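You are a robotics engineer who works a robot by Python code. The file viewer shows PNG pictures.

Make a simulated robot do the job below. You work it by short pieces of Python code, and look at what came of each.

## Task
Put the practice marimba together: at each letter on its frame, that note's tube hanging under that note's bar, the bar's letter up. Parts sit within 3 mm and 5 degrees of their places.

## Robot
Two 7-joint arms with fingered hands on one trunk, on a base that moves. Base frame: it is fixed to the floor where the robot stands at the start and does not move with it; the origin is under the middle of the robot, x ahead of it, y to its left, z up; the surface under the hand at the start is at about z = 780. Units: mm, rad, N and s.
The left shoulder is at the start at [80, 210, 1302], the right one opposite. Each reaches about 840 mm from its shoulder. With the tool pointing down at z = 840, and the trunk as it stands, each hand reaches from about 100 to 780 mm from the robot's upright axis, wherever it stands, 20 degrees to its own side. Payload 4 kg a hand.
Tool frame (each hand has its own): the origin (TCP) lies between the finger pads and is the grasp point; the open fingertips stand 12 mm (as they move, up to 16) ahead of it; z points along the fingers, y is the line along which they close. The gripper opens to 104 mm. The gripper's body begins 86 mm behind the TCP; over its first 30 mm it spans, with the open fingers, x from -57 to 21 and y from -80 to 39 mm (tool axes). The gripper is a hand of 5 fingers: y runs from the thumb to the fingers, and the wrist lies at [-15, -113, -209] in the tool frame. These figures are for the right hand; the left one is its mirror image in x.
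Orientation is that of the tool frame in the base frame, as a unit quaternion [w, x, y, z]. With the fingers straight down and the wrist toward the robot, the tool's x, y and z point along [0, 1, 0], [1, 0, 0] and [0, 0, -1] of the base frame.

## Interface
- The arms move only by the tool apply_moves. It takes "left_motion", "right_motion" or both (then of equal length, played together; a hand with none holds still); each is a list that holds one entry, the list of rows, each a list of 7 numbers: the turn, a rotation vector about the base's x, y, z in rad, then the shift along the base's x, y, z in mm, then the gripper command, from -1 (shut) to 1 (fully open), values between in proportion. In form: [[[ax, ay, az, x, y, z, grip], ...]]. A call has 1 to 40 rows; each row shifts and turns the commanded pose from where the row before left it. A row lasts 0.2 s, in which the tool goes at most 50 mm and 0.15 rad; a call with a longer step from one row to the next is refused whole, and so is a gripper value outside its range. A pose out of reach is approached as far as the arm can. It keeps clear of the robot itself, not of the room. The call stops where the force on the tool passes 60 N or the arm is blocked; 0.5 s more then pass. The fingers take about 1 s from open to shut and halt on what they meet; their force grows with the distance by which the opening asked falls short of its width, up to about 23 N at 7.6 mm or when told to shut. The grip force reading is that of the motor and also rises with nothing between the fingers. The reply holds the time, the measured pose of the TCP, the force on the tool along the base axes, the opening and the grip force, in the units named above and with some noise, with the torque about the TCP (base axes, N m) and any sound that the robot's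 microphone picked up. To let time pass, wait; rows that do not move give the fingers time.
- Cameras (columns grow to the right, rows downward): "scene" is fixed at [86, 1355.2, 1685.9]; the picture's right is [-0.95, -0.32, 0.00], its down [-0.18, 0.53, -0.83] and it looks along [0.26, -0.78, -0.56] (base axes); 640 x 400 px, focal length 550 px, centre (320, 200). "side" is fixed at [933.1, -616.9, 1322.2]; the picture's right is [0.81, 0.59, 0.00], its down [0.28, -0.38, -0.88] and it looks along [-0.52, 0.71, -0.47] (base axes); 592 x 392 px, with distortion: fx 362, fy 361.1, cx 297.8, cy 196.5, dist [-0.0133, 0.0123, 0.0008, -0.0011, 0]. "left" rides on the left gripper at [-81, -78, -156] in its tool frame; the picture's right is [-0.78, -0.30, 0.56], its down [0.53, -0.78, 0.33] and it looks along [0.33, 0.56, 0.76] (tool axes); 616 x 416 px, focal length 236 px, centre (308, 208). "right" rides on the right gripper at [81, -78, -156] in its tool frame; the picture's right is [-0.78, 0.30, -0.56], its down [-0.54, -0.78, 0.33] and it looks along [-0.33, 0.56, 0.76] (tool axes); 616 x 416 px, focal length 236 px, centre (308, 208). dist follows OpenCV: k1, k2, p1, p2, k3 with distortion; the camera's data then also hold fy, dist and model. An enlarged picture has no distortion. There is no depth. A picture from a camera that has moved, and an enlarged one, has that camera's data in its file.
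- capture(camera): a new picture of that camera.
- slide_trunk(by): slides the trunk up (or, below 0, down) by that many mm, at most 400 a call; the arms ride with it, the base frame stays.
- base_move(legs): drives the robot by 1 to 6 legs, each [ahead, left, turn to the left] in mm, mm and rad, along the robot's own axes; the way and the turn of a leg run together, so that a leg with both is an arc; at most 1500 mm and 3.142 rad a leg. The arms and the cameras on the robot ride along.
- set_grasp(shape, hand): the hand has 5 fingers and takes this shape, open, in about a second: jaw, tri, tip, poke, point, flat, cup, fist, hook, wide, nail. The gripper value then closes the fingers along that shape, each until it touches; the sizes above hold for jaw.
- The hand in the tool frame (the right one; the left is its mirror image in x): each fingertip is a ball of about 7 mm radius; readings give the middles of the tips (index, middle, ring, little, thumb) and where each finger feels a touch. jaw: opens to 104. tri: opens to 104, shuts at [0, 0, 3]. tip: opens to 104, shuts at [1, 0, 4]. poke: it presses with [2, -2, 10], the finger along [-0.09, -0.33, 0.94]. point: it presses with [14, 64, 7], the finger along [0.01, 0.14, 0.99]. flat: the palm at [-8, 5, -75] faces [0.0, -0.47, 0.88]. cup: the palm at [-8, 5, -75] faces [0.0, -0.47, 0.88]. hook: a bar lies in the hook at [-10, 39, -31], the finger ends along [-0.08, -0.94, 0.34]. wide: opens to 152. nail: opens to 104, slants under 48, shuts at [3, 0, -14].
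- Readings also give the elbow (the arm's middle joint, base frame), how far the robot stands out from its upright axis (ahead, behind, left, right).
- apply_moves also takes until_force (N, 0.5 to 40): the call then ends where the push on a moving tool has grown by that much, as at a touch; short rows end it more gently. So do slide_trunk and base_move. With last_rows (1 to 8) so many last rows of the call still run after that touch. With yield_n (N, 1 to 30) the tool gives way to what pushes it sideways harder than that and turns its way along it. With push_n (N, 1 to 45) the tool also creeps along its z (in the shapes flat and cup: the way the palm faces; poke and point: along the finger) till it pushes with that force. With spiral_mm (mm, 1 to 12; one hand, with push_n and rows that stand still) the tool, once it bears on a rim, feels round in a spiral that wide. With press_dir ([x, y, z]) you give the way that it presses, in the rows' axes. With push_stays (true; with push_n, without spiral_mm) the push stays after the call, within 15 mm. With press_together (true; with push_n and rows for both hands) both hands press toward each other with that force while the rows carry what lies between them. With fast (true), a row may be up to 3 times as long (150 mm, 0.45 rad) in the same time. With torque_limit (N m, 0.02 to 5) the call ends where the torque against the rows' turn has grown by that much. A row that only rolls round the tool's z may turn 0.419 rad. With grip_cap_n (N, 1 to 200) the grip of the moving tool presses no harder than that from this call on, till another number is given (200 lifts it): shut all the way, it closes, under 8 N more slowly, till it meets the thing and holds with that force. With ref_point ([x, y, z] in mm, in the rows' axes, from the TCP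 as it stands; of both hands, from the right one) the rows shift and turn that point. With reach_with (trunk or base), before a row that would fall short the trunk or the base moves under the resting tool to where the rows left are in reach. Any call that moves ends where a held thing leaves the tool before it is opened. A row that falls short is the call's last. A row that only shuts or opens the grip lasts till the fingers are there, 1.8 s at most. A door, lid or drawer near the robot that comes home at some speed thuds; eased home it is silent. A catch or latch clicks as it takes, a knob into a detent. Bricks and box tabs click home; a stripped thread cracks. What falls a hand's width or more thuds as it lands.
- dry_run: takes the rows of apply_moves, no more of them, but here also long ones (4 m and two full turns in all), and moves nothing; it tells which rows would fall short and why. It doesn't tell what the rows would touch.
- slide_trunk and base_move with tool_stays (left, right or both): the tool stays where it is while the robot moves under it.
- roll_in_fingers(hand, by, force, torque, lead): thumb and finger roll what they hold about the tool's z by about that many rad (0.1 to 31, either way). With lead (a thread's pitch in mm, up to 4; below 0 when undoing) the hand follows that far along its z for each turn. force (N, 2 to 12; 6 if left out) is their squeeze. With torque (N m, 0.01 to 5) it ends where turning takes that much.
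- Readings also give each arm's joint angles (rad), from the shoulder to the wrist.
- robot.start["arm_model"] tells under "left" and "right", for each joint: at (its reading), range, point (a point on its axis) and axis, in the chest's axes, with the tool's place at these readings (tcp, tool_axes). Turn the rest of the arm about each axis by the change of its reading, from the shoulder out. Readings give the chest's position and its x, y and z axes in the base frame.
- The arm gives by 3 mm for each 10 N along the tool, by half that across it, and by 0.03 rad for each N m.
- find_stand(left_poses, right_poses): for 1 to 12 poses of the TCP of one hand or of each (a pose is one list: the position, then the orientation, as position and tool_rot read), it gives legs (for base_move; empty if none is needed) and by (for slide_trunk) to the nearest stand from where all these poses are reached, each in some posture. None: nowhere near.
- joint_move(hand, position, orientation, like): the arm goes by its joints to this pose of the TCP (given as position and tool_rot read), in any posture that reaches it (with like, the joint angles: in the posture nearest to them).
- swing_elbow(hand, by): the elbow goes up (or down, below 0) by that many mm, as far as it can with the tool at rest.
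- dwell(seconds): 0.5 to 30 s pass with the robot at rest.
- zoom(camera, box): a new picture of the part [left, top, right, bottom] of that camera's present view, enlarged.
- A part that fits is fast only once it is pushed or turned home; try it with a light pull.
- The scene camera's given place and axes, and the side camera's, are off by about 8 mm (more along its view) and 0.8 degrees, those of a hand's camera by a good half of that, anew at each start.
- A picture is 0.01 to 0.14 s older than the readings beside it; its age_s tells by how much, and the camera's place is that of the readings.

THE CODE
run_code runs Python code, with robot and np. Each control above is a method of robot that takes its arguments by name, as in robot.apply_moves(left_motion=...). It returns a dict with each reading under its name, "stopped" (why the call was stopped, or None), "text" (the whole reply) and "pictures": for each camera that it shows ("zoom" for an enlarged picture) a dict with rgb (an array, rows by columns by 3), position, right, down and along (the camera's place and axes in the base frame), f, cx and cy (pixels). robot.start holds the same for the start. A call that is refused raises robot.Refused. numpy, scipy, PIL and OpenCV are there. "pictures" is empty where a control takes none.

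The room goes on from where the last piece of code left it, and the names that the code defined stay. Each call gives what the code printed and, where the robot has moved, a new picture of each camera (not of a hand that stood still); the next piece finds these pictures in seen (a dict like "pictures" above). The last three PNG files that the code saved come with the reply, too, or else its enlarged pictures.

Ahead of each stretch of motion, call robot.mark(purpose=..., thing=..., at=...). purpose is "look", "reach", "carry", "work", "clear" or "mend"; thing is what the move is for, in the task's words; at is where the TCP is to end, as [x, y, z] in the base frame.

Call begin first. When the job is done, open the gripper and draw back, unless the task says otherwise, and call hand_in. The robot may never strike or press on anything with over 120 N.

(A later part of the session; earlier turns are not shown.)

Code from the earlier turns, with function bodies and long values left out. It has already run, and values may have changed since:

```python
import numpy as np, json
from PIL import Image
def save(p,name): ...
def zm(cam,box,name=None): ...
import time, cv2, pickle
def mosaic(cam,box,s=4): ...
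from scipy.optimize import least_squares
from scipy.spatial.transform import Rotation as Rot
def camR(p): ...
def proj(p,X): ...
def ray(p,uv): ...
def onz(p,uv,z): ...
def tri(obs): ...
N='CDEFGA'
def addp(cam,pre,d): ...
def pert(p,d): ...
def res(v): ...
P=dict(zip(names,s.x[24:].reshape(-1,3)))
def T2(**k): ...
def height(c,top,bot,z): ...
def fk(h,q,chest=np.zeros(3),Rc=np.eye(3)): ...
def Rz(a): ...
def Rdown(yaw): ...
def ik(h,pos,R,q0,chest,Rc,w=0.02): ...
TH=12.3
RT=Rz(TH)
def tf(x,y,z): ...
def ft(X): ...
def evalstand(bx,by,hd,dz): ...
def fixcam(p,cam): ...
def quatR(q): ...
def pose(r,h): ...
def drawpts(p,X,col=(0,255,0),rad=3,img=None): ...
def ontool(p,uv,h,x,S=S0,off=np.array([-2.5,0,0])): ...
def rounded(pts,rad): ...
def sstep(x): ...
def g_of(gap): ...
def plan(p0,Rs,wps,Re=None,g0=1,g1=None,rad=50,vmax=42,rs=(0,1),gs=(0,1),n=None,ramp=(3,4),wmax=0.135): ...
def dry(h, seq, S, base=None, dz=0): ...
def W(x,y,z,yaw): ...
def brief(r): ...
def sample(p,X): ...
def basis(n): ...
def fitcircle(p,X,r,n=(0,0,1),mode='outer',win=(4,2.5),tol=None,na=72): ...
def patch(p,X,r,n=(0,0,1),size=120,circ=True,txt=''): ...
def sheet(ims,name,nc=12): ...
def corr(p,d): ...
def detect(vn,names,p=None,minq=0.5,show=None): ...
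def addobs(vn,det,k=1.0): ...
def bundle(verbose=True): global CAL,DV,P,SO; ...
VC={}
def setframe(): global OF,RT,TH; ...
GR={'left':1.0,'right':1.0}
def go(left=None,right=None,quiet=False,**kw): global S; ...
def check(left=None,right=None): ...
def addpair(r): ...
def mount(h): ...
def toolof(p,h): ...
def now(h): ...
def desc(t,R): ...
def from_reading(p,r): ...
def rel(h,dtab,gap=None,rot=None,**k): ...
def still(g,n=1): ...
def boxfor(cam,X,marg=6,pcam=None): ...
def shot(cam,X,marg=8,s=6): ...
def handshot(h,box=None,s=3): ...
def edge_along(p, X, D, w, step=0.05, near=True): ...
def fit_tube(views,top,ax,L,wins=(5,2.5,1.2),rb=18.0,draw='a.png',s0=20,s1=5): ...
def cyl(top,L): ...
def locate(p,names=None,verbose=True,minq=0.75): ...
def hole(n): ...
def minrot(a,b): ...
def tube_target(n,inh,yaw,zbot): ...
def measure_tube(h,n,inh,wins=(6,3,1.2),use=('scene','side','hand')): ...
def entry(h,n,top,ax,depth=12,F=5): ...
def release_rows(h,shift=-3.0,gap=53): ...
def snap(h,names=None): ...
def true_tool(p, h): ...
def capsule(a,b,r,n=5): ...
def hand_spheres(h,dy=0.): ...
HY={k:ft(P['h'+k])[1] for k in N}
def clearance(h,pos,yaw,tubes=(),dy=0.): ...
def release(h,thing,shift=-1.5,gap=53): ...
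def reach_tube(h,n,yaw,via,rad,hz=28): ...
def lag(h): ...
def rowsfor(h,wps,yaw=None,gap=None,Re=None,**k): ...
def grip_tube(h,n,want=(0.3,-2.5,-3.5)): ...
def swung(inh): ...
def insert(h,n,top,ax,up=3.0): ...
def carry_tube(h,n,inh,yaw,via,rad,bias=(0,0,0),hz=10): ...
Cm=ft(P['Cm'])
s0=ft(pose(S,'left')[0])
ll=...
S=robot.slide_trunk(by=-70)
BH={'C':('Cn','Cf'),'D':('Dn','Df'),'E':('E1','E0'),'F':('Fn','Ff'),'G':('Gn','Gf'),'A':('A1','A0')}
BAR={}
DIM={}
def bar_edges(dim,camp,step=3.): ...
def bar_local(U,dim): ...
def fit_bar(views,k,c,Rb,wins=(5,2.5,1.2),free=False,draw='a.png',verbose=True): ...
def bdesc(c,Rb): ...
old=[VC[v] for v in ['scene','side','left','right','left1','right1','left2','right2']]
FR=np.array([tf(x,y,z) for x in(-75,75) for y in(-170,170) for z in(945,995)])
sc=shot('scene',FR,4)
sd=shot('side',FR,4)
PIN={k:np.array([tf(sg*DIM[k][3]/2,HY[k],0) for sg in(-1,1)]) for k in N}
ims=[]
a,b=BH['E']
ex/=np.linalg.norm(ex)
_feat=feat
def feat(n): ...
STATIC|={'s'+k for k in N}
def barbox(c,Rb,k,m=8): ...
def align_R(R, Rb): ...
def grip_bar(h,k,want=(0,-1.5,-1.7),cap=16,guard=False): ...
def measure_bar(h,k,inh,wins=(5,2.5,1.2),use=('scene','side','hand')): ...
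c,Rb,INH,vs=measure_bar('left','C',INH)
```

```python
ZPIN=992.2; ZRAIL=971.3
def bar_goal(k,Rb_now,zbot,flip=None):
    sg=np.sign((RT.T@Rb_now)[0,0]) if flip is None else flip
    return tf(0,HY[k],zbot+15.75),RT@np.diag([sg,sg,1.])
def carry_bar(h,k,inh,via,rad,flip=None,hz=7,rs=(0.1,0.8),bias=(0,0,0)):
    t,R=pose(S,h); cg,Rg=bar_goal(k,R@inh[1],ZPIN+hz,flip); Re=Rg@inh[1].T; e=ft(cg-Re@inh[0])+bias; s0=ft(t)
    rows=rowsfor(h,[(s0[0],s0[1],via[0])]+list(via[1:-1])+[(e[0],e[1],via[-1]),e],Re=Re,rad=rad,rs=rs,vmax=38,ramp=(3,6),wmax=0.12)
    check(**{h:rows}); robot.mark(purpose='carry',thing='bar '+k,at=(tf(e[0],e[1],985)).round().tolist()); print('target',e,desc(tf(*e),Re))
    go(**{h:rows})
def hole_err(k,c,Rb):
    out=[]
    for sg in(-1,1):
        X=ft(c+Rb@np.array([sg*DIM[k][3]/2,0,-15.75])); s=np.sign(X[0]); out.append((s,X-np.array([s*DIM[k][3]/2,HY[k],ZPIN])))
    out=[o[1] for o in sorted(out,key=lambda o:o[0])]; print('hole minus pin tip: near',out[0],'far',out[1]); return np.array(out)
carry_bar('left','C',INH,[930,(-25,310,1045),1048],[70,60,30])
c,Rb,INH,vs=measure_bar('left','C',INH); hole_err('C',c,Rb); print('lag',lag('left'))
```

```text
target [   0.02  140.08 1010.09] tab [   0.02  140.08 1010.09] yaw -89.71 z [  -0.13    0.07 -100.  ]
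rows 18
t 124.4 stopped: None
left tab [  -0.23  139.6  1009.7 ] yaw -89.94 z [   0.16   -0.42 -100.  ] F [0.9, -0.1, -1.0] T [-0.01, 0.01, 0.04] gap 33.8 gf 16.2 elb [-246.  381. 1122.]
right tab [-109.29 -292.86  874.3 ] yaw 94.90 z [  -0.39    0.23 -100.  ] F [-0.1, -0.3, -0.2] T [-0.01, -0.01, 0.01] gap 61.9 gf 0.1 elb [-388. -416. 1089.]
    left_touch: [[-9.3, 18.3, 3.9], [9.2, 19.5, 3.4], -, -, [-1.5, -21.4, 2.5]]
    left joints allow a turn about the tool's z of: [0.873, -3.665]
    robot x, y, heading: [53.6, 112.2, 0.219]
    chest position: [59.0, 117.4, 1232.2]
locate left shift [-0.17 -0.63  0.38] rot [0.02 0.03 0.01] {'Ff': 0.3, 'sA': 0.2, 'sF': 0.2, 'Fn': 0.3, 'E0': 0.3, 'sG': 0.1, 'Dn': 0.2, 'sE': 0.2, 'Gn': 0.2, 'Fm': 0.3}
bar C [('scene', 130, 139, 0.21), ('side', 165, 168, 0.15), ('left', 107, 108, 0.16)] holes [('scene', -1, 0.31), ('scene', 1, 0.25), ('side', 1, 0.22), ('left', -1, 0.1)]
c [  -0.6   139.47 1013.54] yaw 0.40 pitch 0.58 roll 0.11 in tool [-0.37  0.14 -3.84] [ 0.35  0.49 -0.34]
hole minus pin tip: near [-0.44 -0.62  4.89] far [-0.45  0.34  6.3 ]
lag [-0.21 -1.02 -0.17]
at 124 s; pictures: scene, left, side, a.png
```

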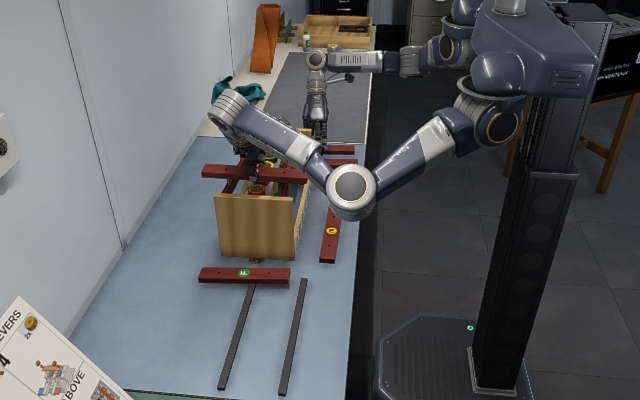

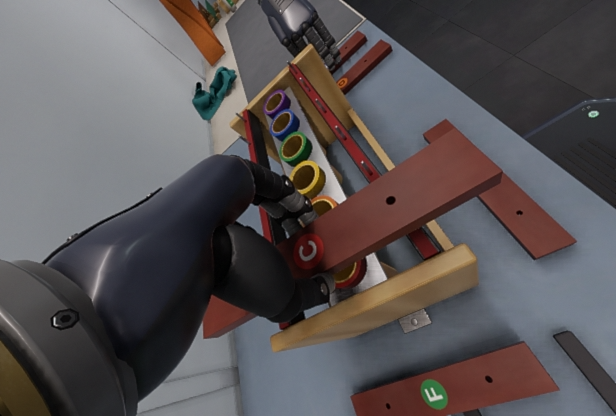

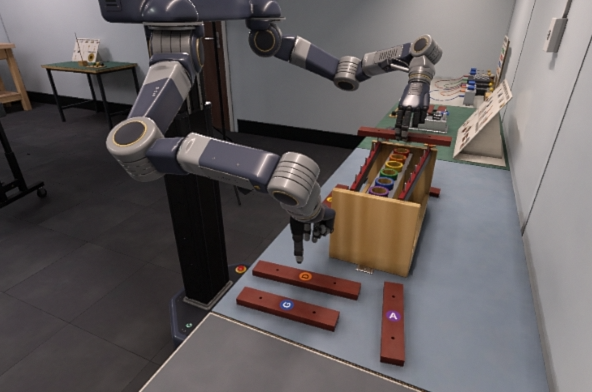

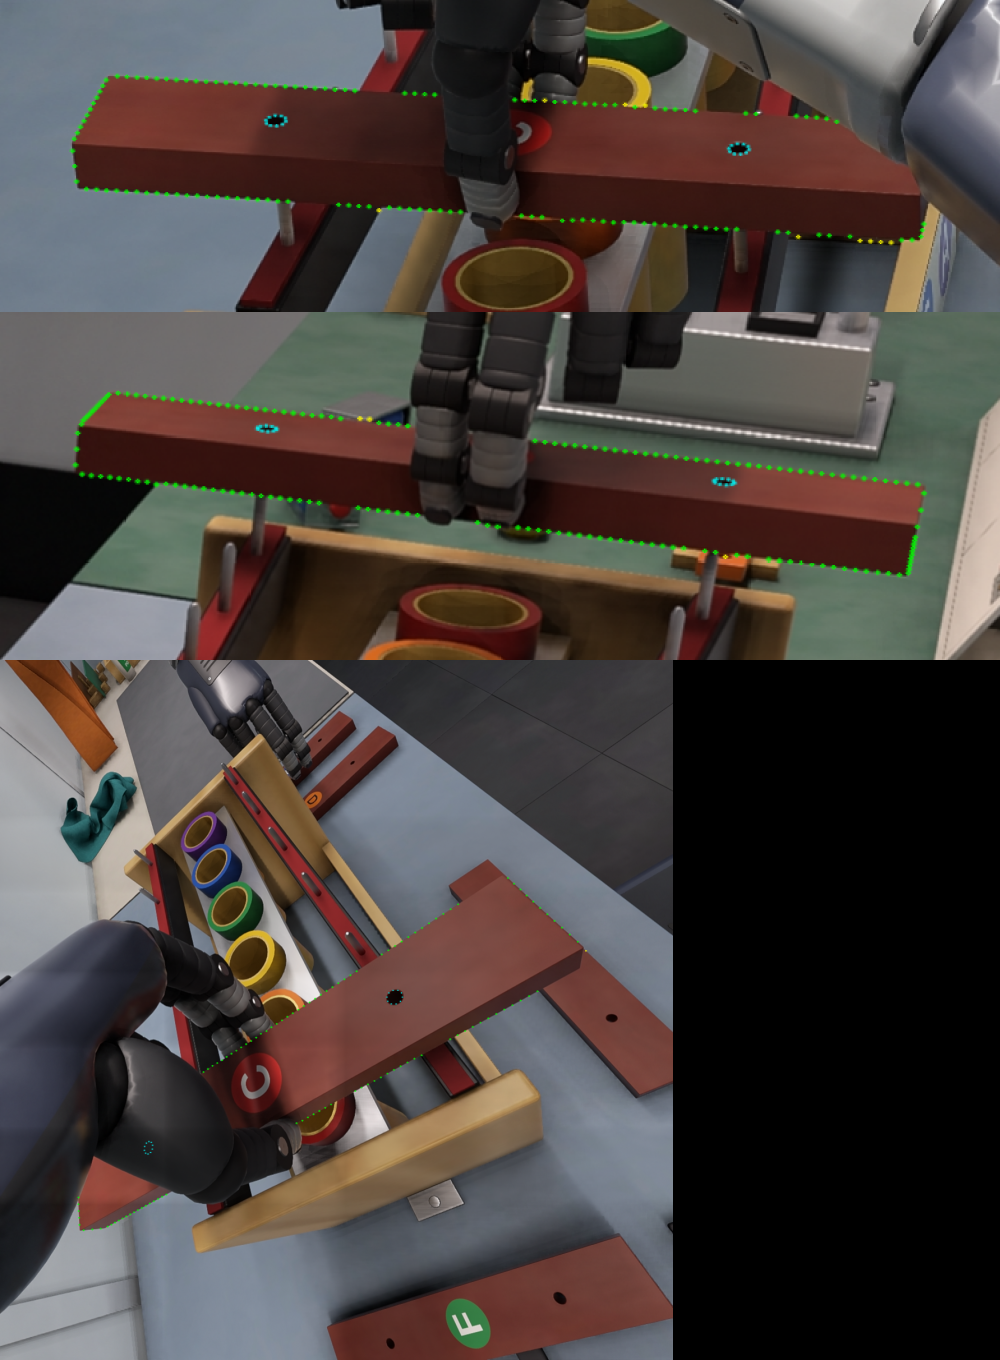

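```python
def lower_bar(h,k,c,Rb,up=0.0,F=6,kl=0.6,krot=0.8,extra=(0,0)):
    E=hole_err(k,c,Rb); cg,Rg=bar_goal(k,Rb,ZPIN); rot=Rot.from_matrix(Rg@Rb.T).as_rotvec()*krot
    d=-E.mean(0); dz=-d[2]; lg=lag(h)*kl; d=d[:2]+lg[:2]+extra
    tot=dz+(ZPIN-ZRAIL)-up
    zs=[0,dz*0.25,dz*0.6,dz+1]+list(np.linspace(dz+1,tot,int(np.ceil((tot-dz-1)/4.5))+1)[1:])
    fr=[0,0.7,1]+[1]*(len(zs)-3)
    pts=np.array([[d[0]*f,d[1]*f,-z] for f,z in zip(fr,zs)])
    rows=np.c_[np.diff(fr)[:,None]*rot,np.diff(pts,axis=0)@RT.T,np.full(len(pts)-1,GR[h])]
    p0=pose(S,h)[0]; go(**{h:rows},until_force=F); print('cmd',pts[-1],'got',RT.T@(pose(S,h)[0]-p0),'rot',np.degrees(RT.T@rot))
lower_bar('left','C',c,Rb,up=0.3,extra=(0.3,0.1))
c,Rb,INH,vs=measure_bar('left','C',INH); hole_err('C',c,Rb)
```

```text
hole minus pin tip: near [-0.44 -0.62  4.89] far [-0.45  0.34  6.3 ]
rows 8
t 126.4 stopped: None
left tab [  0.06 141.38 982.8 ] yaw -90.40 z [ -1.04  -0.29 -99.99] F [0.2, -0.4, -1.3] T [0.03, -0.02, -0.02] gap 33.8 gf 16.3 elb [-248.  378. 1110.]
right tab [-109.4  -292.93  874.3 ] yaw 94.90 z [  -0.37    0.43 -100.  ] F [-0.3, 0.0, 0.9] T [0.0, -0.03, 0.04] gap 61.9 gf 0.1 elb [-388. -416. 1089.]
    left_touch: [[-8.5, 18.4, 5.0], [8.9, 19.8, 3.0], -, -, [-1.0, -21.5, 4.0]]
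    left joints allow a turn about the tool's z of: [0.873, -3.665]
    robot x, y, heading: [53.6, 112.2, 0.219]
    chest position: [58.9, 117.2, 1232.3]
cmd [  0.62  -0.37 -26.19] got [  0.29   1.78 -26.9 ] rot [-0.09  0.46 -0.32]
locate left shift [ 0.01 -0.92  1.52] rot [-0.05 -0.04  0.02] {'Df': 2.6, 'sA': 0.1, 'sF': 0.2, 'Fn': 0.3, 'E0': 0.3, 'sG': 0.0, 'Dn': 0.4, 'sE': 0.2, 'Gn': 0.3, 'Fm': 0.1}
bar C [('scene', 137, 139, 0.14), ('side', 124, 124, 0.15), ('left', 83, 87, 0.13)] holes []
c [ -0.16 140.85 988.3 ] yaw -0.04 pitch 0.09 roll 0.09 in tool [-0.28  0.54 -5.5 ] [ 0.26  0.68 -0.36]
hole minus pin tip: near [ -0.14   1.28 -19.75] far [ -0.14   1.19 -19.54]
at 126 s; pictures: scene, left, side, a.png
```

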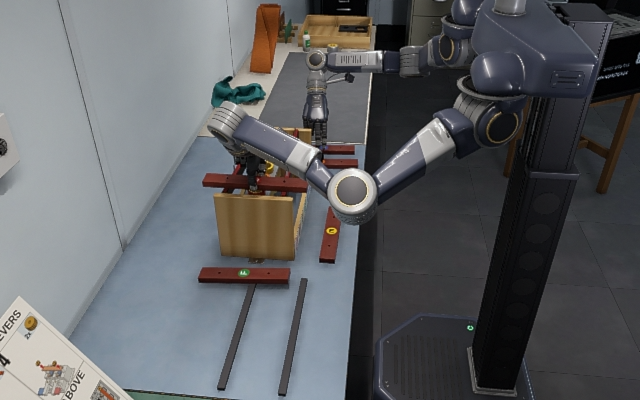

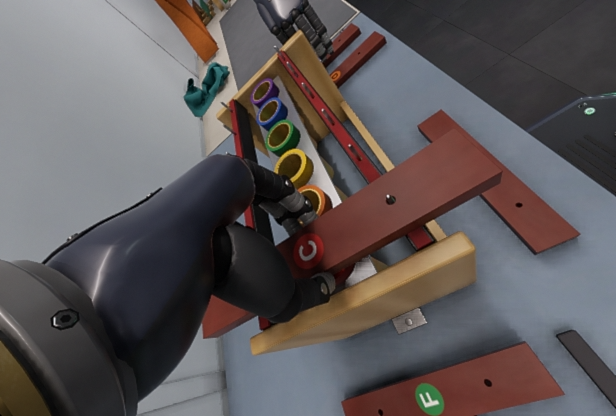

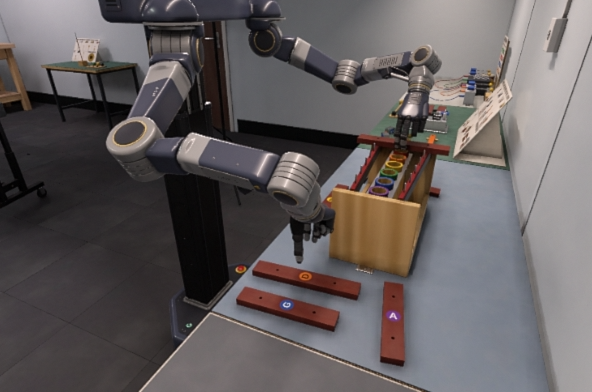

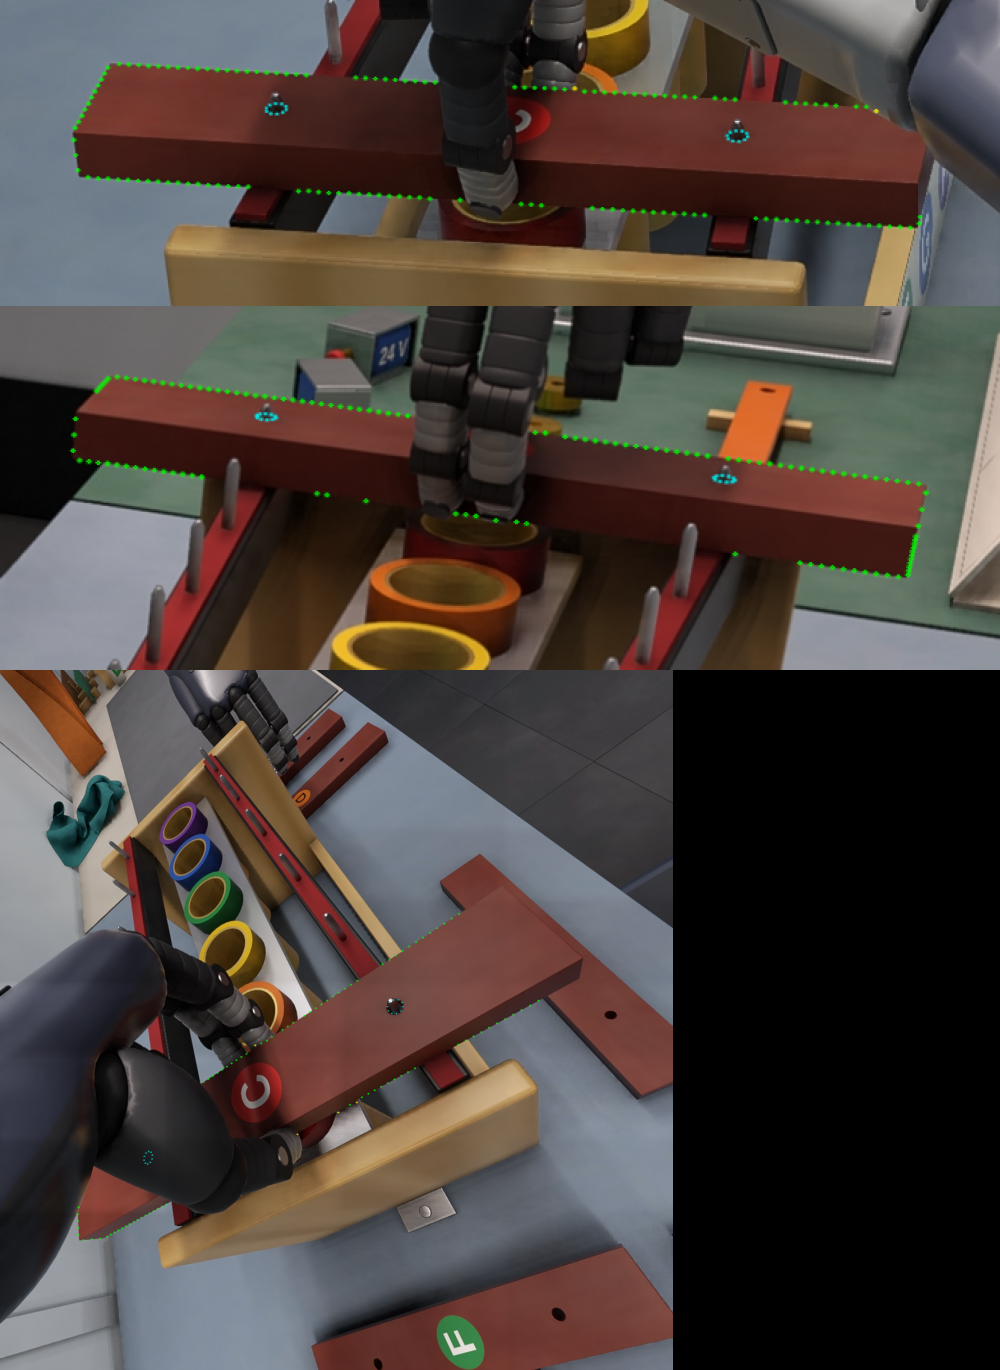

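```python
def release_bar(h,k,gap=52,shift=0.):
    t,R=pose(S,h); d=R[:,1]*shift; d[2]=0
    robot.mark(purpose='clear',thing='bar '+k,at=(t+d).round().tolist())
    go(**{h:np.array([np.r_[0,0,0,0,0,0,g_of(42)],np.r_[0,0,0,d,g_of(gap)],np.r_[np.zeros(6),g_of(gap)]])})
def reach_bar(h,k,yaw,via,rad,hz=26,gap=60,rs=(0.2,0.85),gs=(0.25,0.7)):
    c,Rb=BAR[k]; Rw=align_R(Rdown(TH+yaw),Rb); T=ft(c-Rw@np.array([0,-1.0,hz])); s0=ft(pose(S,h)[0])
    rows=rowsfor(h,([(s0[0],s0[1],via[0])] if via[0] else [])+list(via[1:-1])+[(T[0],T[1],via[-1]),T],Re=Rw,gap=gap,rad=rad,rs=rs,gs=gs,ramp=(3,5))
    check(**{h:rows}); robot.mark(purpose='reach',thing='bar '+k,at=c.round().tolist()); go(**{h:rows})
def grip_bar(h,k,want=(0,-0.7,-1.0),cap=16):
    hv=snap(h); t,R=true_tool(hv,h); c,Rb=BAR[k]
    Rw=align_R(R,Rb); rot=Rot.from_matrix(Rw@R.T).as_rotvec()
    print('bar in tool',R.T@(c-t),'turn',np.degrees(RT.T@rot))
    d=RT.T@(c-Rw@np.array(want)-t)+0.6*lag(h); print('d',d,'lag',lag(h))
    rows=rel(h,d,rot=RT.T@rot,vmax=9,ramp=(1,2)); check(**{h:rows})
    robot.mark(purpose='reach',thing='bar '+k,at=(t+RT@d).round().tolist())
    go(**{h:np.vstack([rows,still(-1)])},grip_cap_n=cap,until_force=5,last_rows=1)
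    print(S[h+'_fingertips'])
    for n in list(STATIC):
        if n[0]==k: STATIC.discard(n)
    t,R=pose(S,h); return (R.T@(c-t),R.T@Rb)
release_bar('left','C')
STATIC.discard('sC')
reach_bar('left','F',-90,[1045,(14,280,1040),930],[35,45,30])
```

```text
rows 3
t 128.2 stopped: None
left tab [  1.8  140.89 983.7 ] yaw -90.40 z [ -1.04  -0.29 -99.99] F [0.7, -0.6, -0.5] T [-0.02, 0.0, -0.02] gap 52.0 gf 0.1 elb [-245.  375. 1111.]
right tab [-109.38 -292.84  874.3 ] yaw 94.90 z [  -0.39    0.23 -100.  ] F [-1.2, 0.1, -0.1] T [-0.03, 0.0, -0.03] gap 61.9 gf 0.2 elb [-388. -416. 1089.]
    left_mean force: [-0.01, 0.04, -0.4]
    right_mean force: [-0.14, 0.03, -0.12]
    left joints allow a turn about the tool's z of: [0.873, -3.665]
    robot x, y, heading: [53.6, 112.2, 0.219]
    chest position: [58.8, 117.3, 1232.3]
rows 13
t 131.2 stopped: None
left tab [ 16.48 269.45 829.4 ] yaw -89.69 z [ -7.92  -0.76 -99.68] F [-0.1, 0.4, 0.5] T [-0.01, -0.02, 0.01] gap 59.9 gf 0.0 elb [-249.  366. 1094.]
right tab [-109.34 -292.64  874.4 ] yaw 94.90 z [  -0.39    0.23 -100.  ] F [-0.5, -0.2, -0.4] T [0.0, 0.04, 0.02] gap 61.9 gf 0.1 elb [-390. -416. 1096.]
    left joints allow a turn about the tool's z of: [0.0, -3.491]
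    robot x, y, heading: [53.6, 112.2, 0.219]
    chest position: [56.9, 117.1, 1233.7]
at 131 s; pictures: scene, left, side
```

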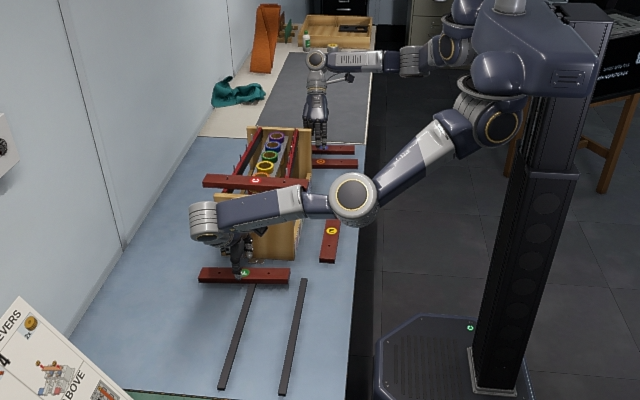

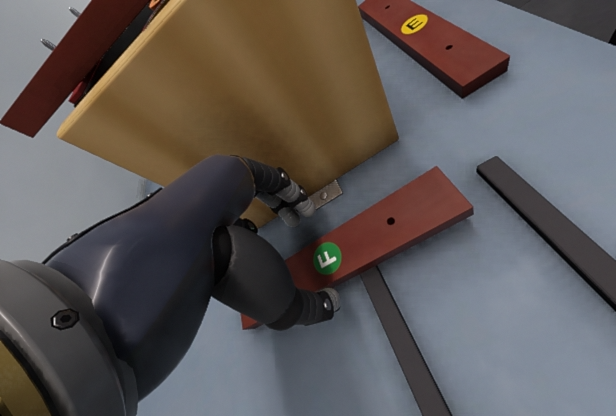

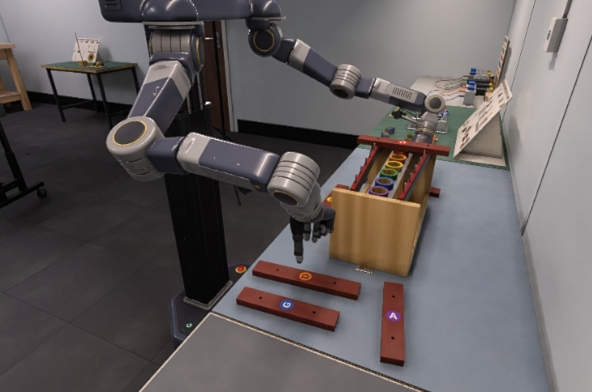

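```python
INH=grip_bar('left','F',want=(0,-0.7,-1.5))
c,Rb,INH,vs=measure_bar('left','F',INH)
```

```text
locate left shift [-0.52 -0.2   1.73] rot [ 0.1  -0.12 -0.22] {'E1': 0.3, 'Fn': 0.4, 'E0': 0.3, 'Fm': 0.5, 'Em': 0.4}
bar in tool [-0.03 -1.18 25.24] turn [0.2  0.18 0.06]
d [ -2.08   0.59 -27.54] lag [ 0.03  0.42 -1.46]
rows 6
t 135.5 stopped: None
left tab [ 14.38 269.2  803.3 ] yaw -89.82 z [ -8.01   0.26 -99.68] F [-0.1, 0.1, -0.8] T [0.0, -0.02, 0.02] gap 34.1 gf 15.9 elb [-245.  353. 1094.]
right tab [-109.34 -292.64  874.4 ] yaw 94.90 z [  -0.39    0.23 -100.  ] F [-0.2, 0.1, 0.1] T [-0.03, -0.01, -0.04] gap 61.9 gf 0.0 elb [-390. -416. 1096.]
    left_touch: [[-8.4, 18.0, 3.8], [8.2, 17.8, 4.3], -, -, [0.6, -22.0, 3.1]]
    left joints allow a turn about the tool's z of: [0.0, -3.491]
    robot x, y, heading: [53.6, 112.2, 0.219]
    chest position: [57.0, 117.1, 1233.7]
[[-8.1, 22.8, 3.9], [7.9, 23.0, 4.1], [25.1, -4.5, -65.5], [36.8, -7.1, -70.4], [1.1, -27.4, 2.7]]
locate left shift [-0.43 -0.06  0.42] rot [-0.04  0.05 -0.03] {'E0': 0.0}
bar F [('scene', 145, 145, 0.11), ('side', 34, 35, 0.17), ('left', 106, 106, 0.18)] holes [('scene', -1, 0.2), ('scene', 1, 0.14), ('left', -1, 0.14)]
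c [ 13.83 270.17 806.3 ] yaw -0.09 pitch -4.75 roll 0.29 in tool [-0.78 -0.98 -2.94] [ 0.15 -0.15  0.29]
at 135 s; pictures: scene, left, side, a.png
```

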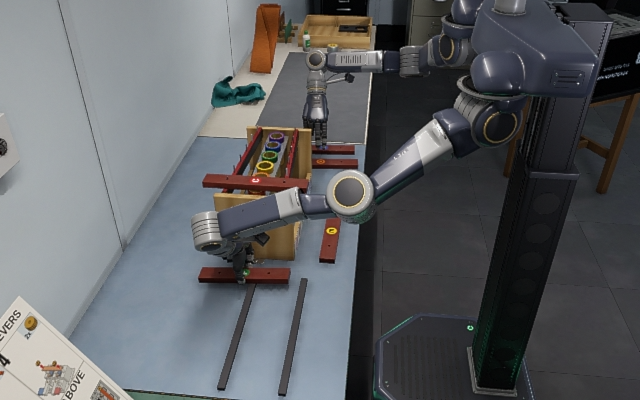

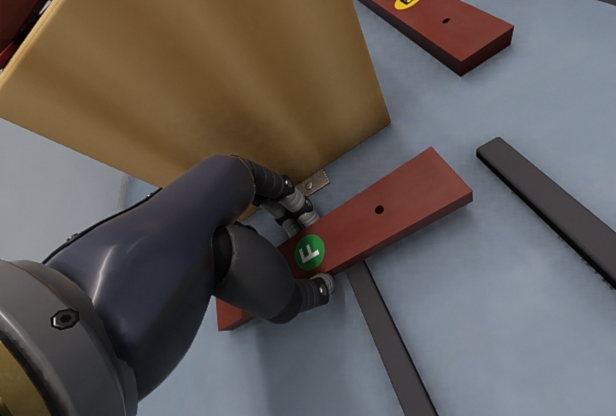

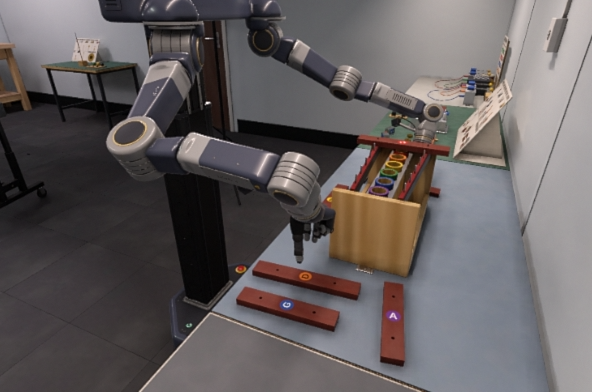

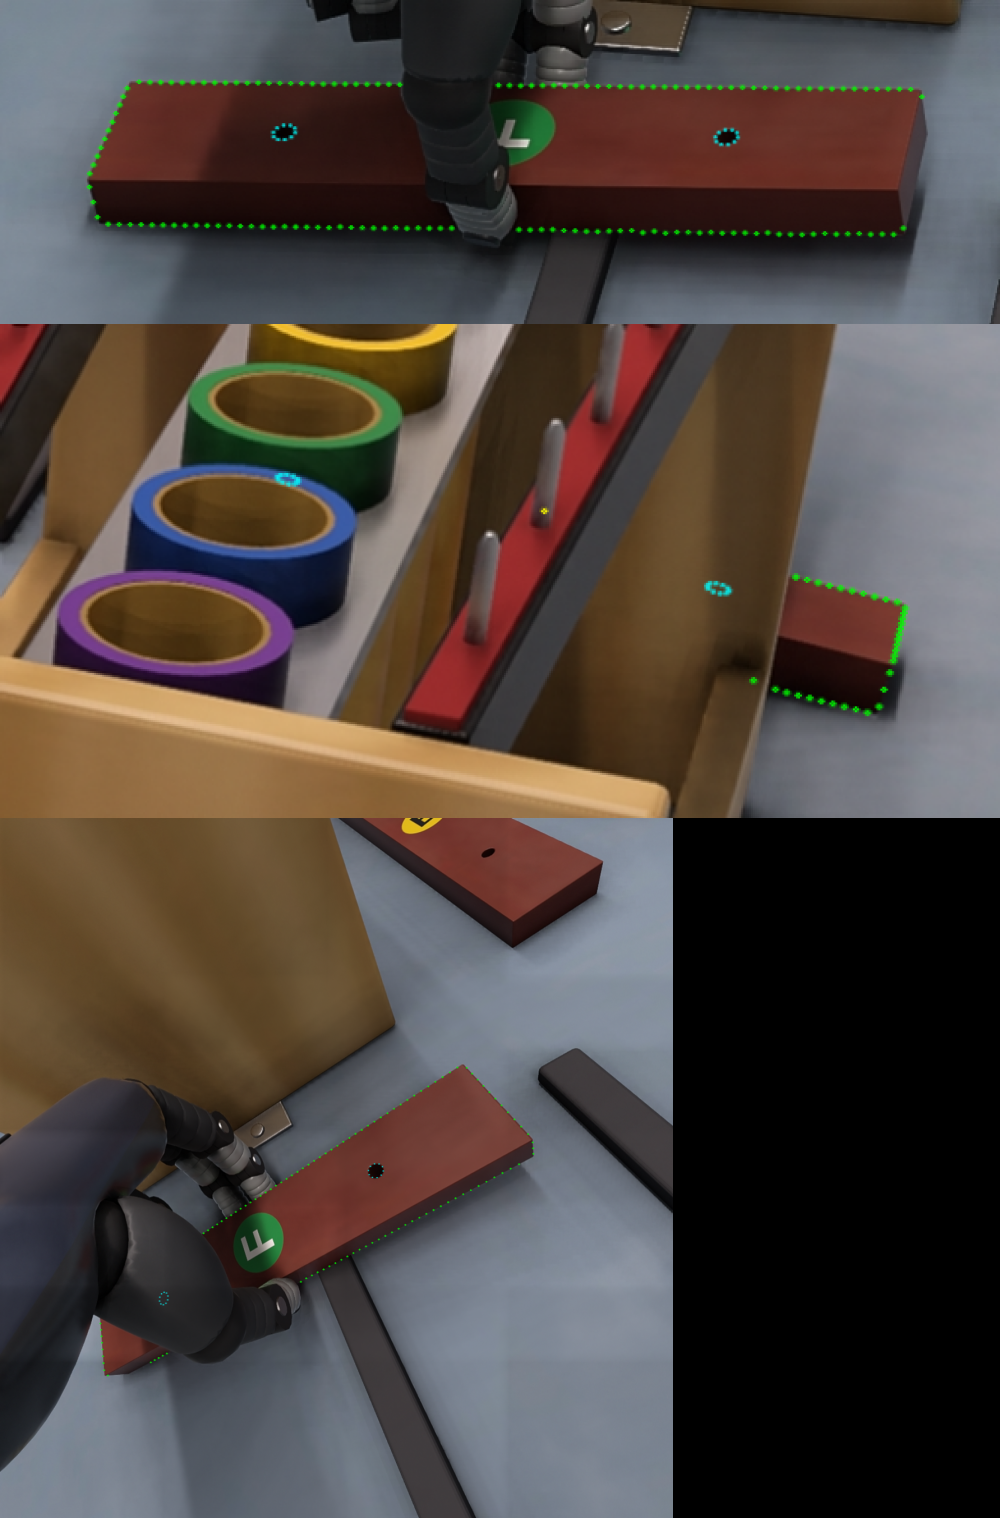

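```python
carry_bar('left','F',INH,[1048,1048],[55,30],rs=(0.05,0.6))
c,Rb,INH,vs=measure_bar('left','F',INH); hole_err('F',c,Rb); print('lag',lag('left'))
```

```text
target [   0.79  -28.92 1012.01] tab [   0.79  -28.92 1012.01] yaw -89.72 z [   0.26   -0.26 -100.  ]
rows 19
t 140.2 stopped: None
left tab [   2.28  -28.91 1010.8 ] yaw -89.71 z [  -0.08   -0.8  -100.  ] F [0.6, 0.0, -0.3] T [-0.05, 0.01, 0.0] gap 33.8 gf 16.2 elb [-206.  276. 1140.]
right tab [-109.35 -293.15  874.1 ] yaw 94.90 z [  -0.37    0.43 -100.  ] F [0.3, 0.3, -0.6] T [-0.01, -0.03, -0.01] gap 61.9 gf 0.2 elb [-390. -416. 1096.]
    left_touch: [[-9.4, 18.6, 3.9], [8.1, 19.0, 4.2], -, -, [-0.1, -20.8, 3.3]]
    left joints allow a turn about the tool's z of: [0.524, -2.967]
    robot x, y, heading: [53.6, 112.2, 0.219]
    chest position: [58.5, 117.2, 1234.3]
locate left shift [-1.81 -1.48  1.39] rot [0.12 0.05 0.03] {'E1': 0.3, 'sA': 0.3, 'Dn': 0.2, 'sE': 0.2, 'Gn': 0.3}
bar F [('scene', 107, 110, 0.13), ('side', 95, 96, 0.11), ('left', 104, 104, 0.09)] holes [('scene', -1, 0.13), ('side', -1, 0.12), ('side', 1, 0.14), ('left', -1, 0.08)]
c [   0.62  -29.09 1013.83] yaw 0.10 pitch -0.81 roll 0.05 in tool [-1.66  0.19 -3.03] [ 0.51 -0.76  0.18]
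hole minus pin tip: near [ 0.41 -1.25  6.74] far [ 0.39 -1.04  5.02]
lag [ 0.83 -0.5  -1.21]
at 140 s; pictures: scene, left, side, a.png
```

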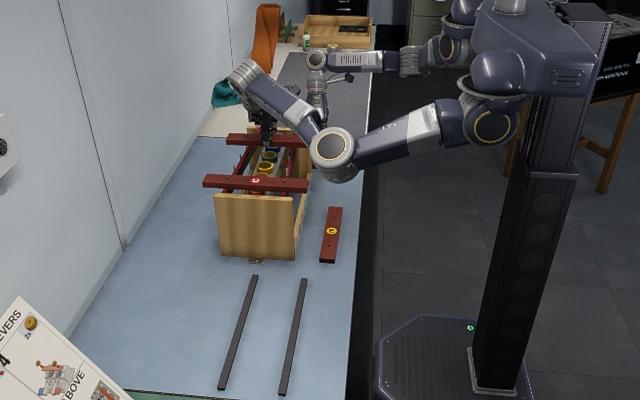

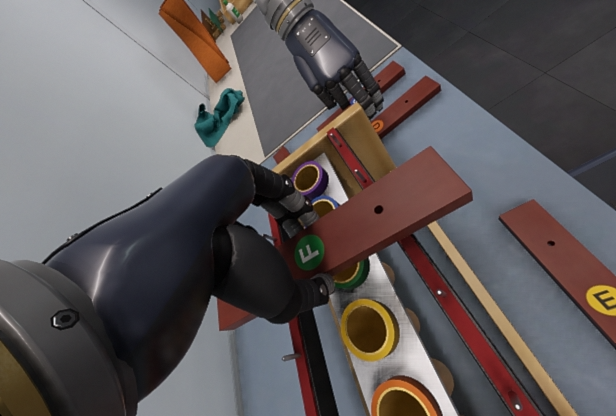

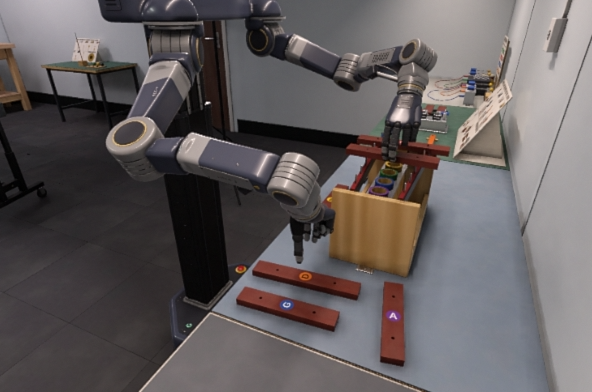

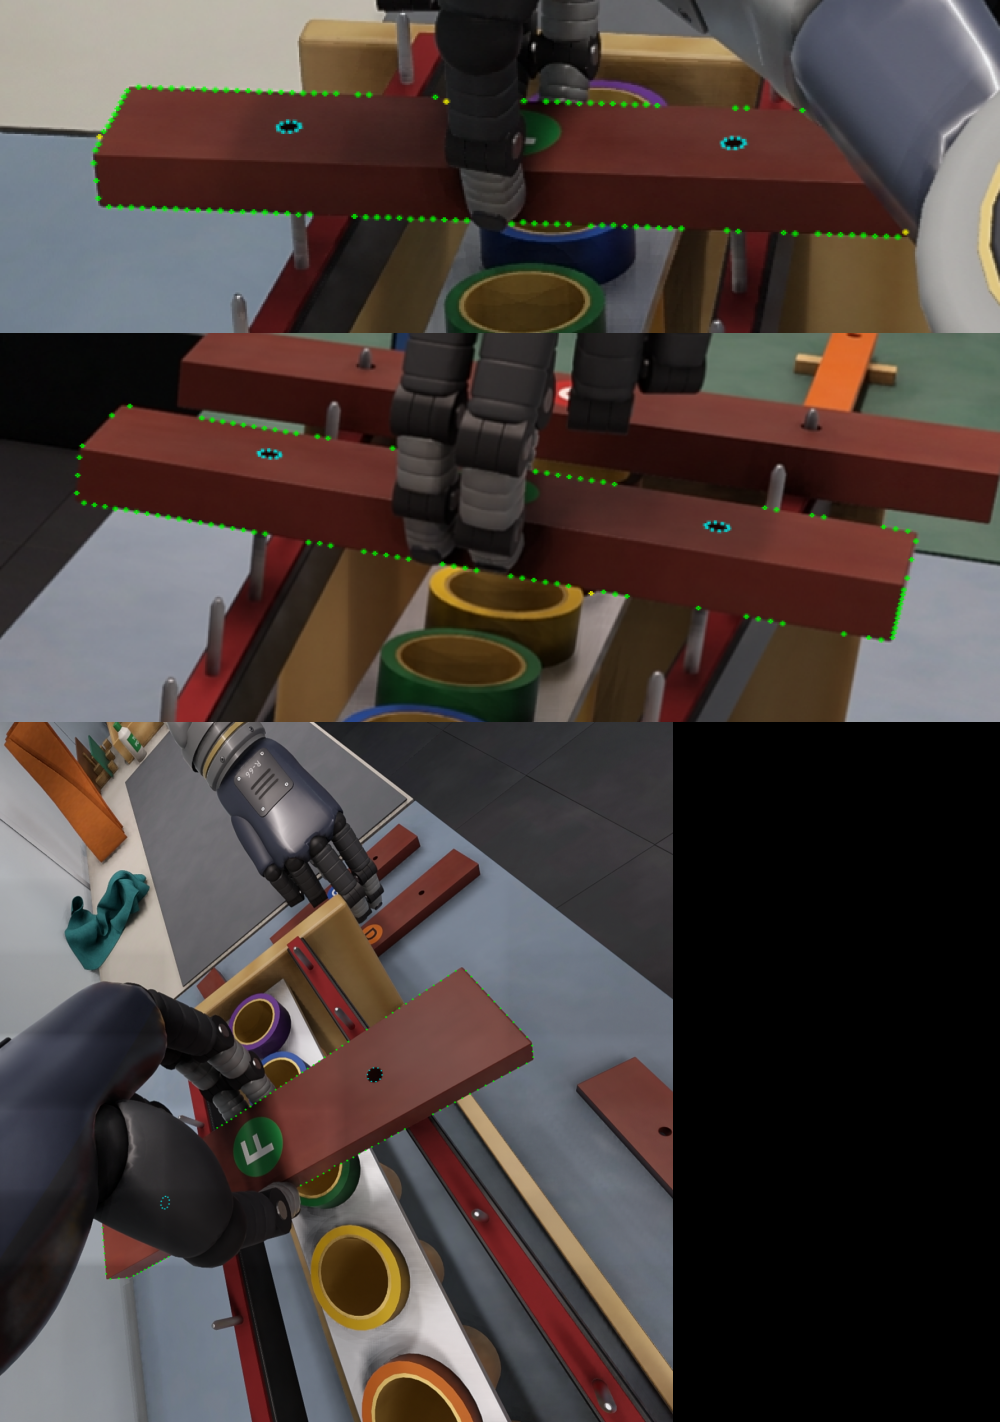

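```python
lower_bar('left','F',c,Rb,up=0.0,extra=(-0.5,-0.8))
c,Rb,INH,vs=measure_bar('left','F',INH); hole_err('F',c,Rb)
```

```text
hole minus pin tip: near [ 0.41 -1.25  6.74] far [ 0.39 -1.04  5.02]
rows 8
t 142.2 stopped: None
left tab [ -0.33 -28.23 984.1 ] yaw -89.60 z [   0.36   -0.44 -100.  ] F [0.0, 0.7, -1.6] T [0.04, 0.0, 0.04] gap 33.1 gf 15.6 elb [-214.  283. 1126.]
right tab [-109.25 -293.17  874.1 ] yaw 94.90 z [  -0.37    0.43 -100.  ] F [-0.3, 0.2, 0.3] T [-0.01, 0.01, -0.03] gap 61.9 gf 0.1 elb [-390. -416. 1096.]
    left_touch: [[-8.8, 17.6, 4.0], [9.6, 18.0, 3.9], -, -, [0.5, -21.6, 2.5]]
    left joints allow a turn about the tool's z of: [0.524, -2.967]
    robot x, y, heading: [53.6, 112.2, 0.219]
    chest position: [58.6, 117.3, 1234.3]
cmd [ -0.4    0.05 -26.78] got [ -2.61   0.68 -26.7 ] rot [-0.04 -0.65 -0.08]
locate left shift [-0.94 -1.    0.85] rot [ 0.02 -0.07 -0.08] {'sA': 0.6, 'Dn': 0.3, 'sE': 0.1, 'Gn': 0.2}
bar F [('scene', 124, 127, 0.2), ('side', 108, 109, 0.14), ('left', 104, 104, 0.15)] holes []
c [ -0.95 -28.24 987.12] yaw 0.13 pitch -0.18 roll 0.16 in tool [-0.61  0.01 -3.02] [ 0.41 -0.38  0.27]
hole minus pin tip: near [ -1.    -0.4  -20.64] far [ -1.    -0.13 -21.02]
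at 142 s; pictures: scene, left, side, a.png
```

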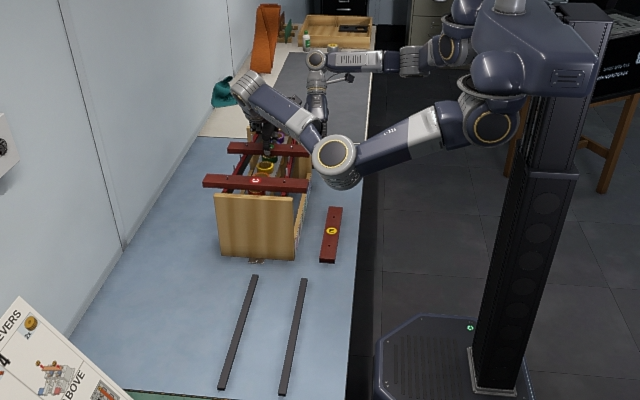

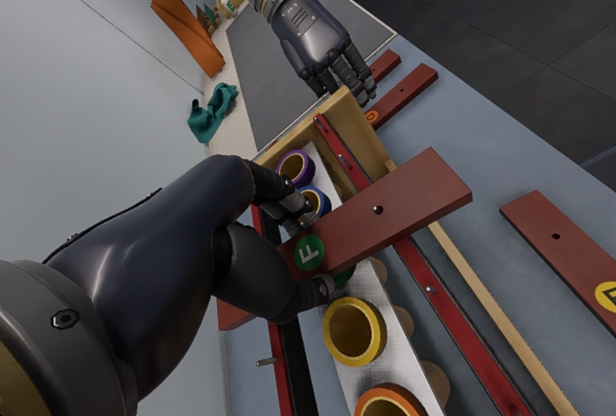

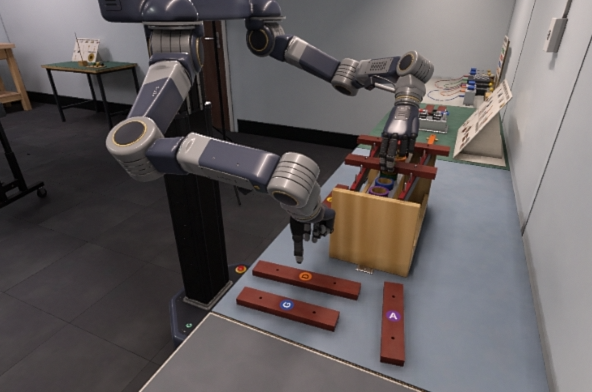

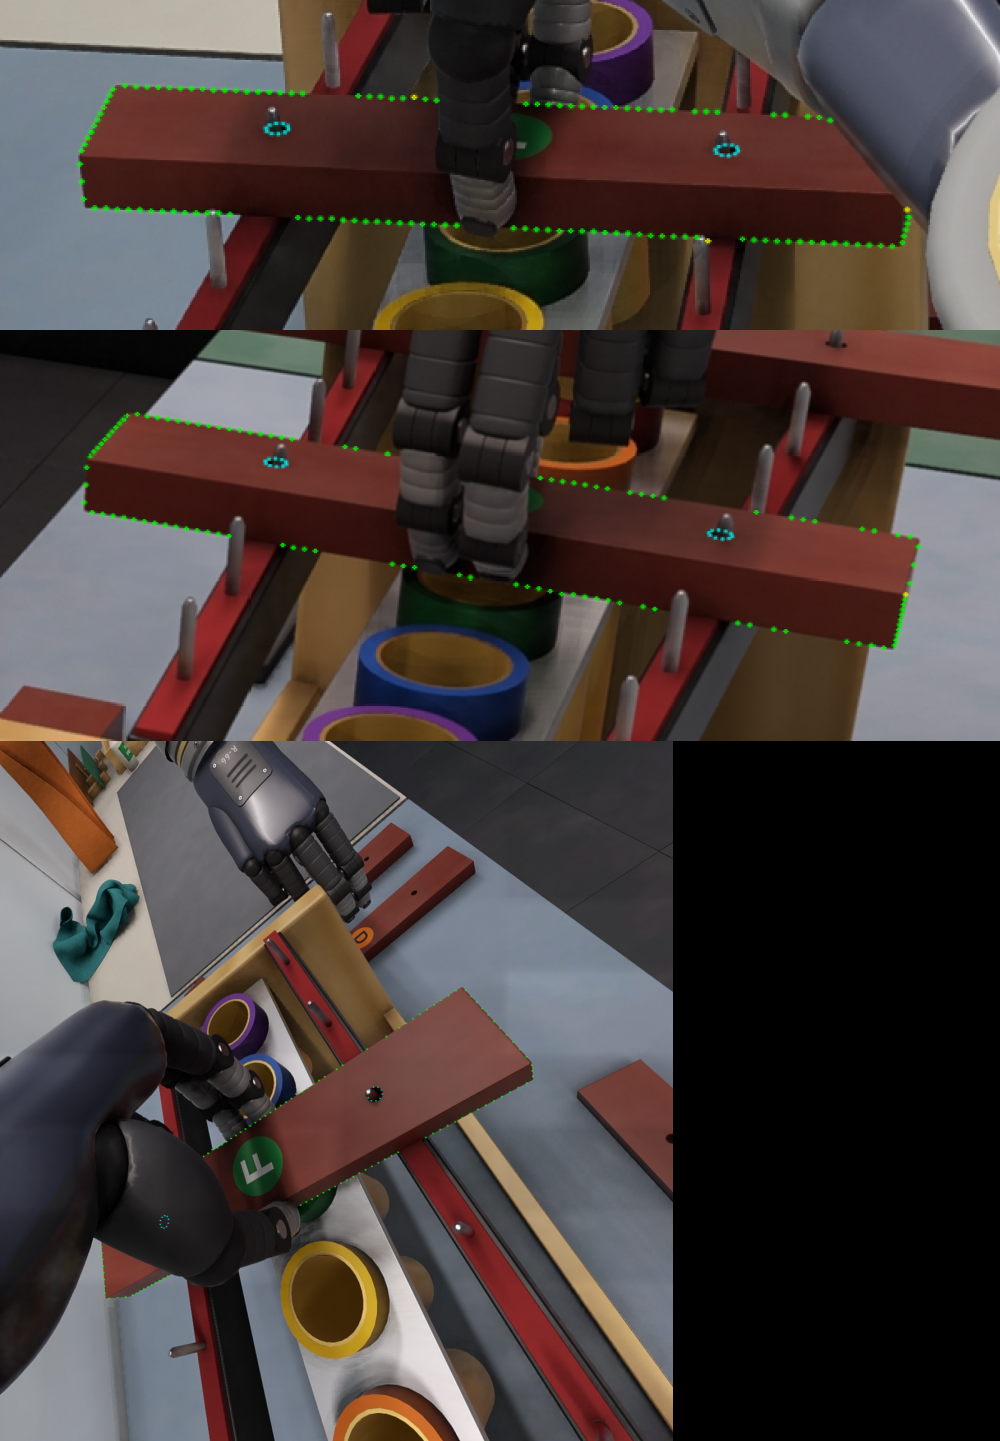

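```python
release_bar('left','F')
STATIC.discard('sF')
s0=ft(pose(S,'left')[0])
ll=rowsfor('left',[(s0[0],s0[1],1055),(-110,300,1050),(-150,430,960)],yaw=-55,gap=80,rad=[45,90],rs=(0.2,1),gs=(0.2,0.8),ramp=(3,4))
check(left=ll); robot.mark(purpose='clear',thing='bar F',at=tf(-150,430,960).round().tolist()); go(left=ll)
def seated(k,draw='a.png'):
    c,Rb=bar_goal(k,RT,ZRAIL)
    vs=[shot(cam,barbox(c,Rb,k),4) for cam in('scene','side')]
    c,Rb,_=fit_bar(vs,k,c,Rb,wins=(3,2,1.2),draw=draw); print(bdesc(c,Rb),'off',ft(c)-[0,HY[k],ZRAIL+15.75])
    P[k+'m']=c+[0,0,0.5]; STATIC.add(k+'m'); return c,Rb
def feat(n):
    if n[0]=='s': return 16.4,(0,0,1),'inner',(4,1.5)
    if n[1]=='m': return 13.6,(0,0,1),'max',(4,2)
    return 3.0,(0,0,1),'inner',(2.8,1.6)
seated('C',None); seated('F')
c,Rb=BAR['D']; Rw=align_R(pose(S,'right')[1],Rb); T=ft(c-Rw@np.array([0,-1.0,22]))
rr=rowsfor('right',[T],Re=Rw,gap=58,vmax=22,ramp=(1.5,2.5)); check(right=rr)
robot.mark(purpose='reach',thing='bar D',at=c.round().tolist()); go(right=rr)
```

```text
rows 3
t 144.1 stopped: None
left tab [ -0.26 -28.35 984.4 ] yaw -89.60 z [   0.36   -0.44 -100.  ] F [-0.1, -0.3, 0.0] T [0.0, 0.03, 0.01] gap 51.7 gf 0.1 elb [-209.  280. 1124.]
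right tab [-109.35 -293.15  874.2 ] yaw 94.90 z [  -0.37    0.43 -100.  ] F [-0.6, -0.6, 0.8] T [0.0, -0.02, -0.03] gap 61.9 gf 0.2 elb [-390. -416. 1096.]
    left_mean force: [-0.07, -0.12, -0.12]
    right_mean force: [-0.02, 0.08, -0.01]
    left joints allow a turn about the tool's z of: [0.524, -2.967]
    robot x, y, heading: [53.6, 112.2, 0.219]
    chest position: [58.3, 117.2, 1234.3]
rows 17
t 148.6 stopped: None
left tab [-150.76  427.96  962.6 ] yaw -54.92 z [  1.06  -0.2  -99.99] F [-0.6, 0.4, 0.5] T [0.02, 0.03, -0.02] gap 80.0 gf 0.0 elb [-468.  472. 1032.]
right tab [-109.95 -292.61  875.7 ] yaw 94.90 z [  -0.39    0.23 -100.  ] F [0.0, 0.3, 0.1] T [0.0, 0.02, 0.0] gap 61.9 gf 0.0 elb [-387. -420. 1093.]
    left joints allow a turn about the tool's z of: [2.269, -2.094]
    robot x, y, heading: [53.6, 112.2, 0.219]
    chest position: [56.4, 119.2, 1232.8]
bar C [('scene', 157, 157, 0.12), ('side', 142, 142, 0.14)] holes []
c [  0.17 140.48 986.68] yaw 0.00 pitch 0.02 roll 0.16 off [ 0.17  0.84 -0.37]
bar F [('scene', 145, 147, 0.14), ('side', 125, 128, 0.11)] holes []
c [ -1.03 -27.9  986.63] yaw -0.26 pitch 0.02 roll 0.16 off [-1.03  0.03 -0.42]
rows 5
t 150.3 stopped: None
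left tab [-150.86  427.98  962.6 ] yaw -54.92 z [  1.06  -0.2  -99.99] F [0.3, -0.3, 0.6] T [0.01, 0.0, -0.02] gap 80.0 gf 0.3 elb [-468.  472. 1032.]
right tab [-109.79 -291.42  818.  ] yaw 94.90 z [  -0.39    0.23 -100.  ] F [-0.1, -0.4, -0.1] T [-0.02, 0.0, -0.02] gap 58.5 gf 0.1 elb [-382. -403. 1070.]
    right joints allow a turn about the tool's z of: [3.491, -1.571]
    robot x, y, heading: [53.6, 112.2, 0.219]
    chest position: [56.4, 119.2, 1232.8]
at 150 s; pictures: scene, right, left, side, a.png
```

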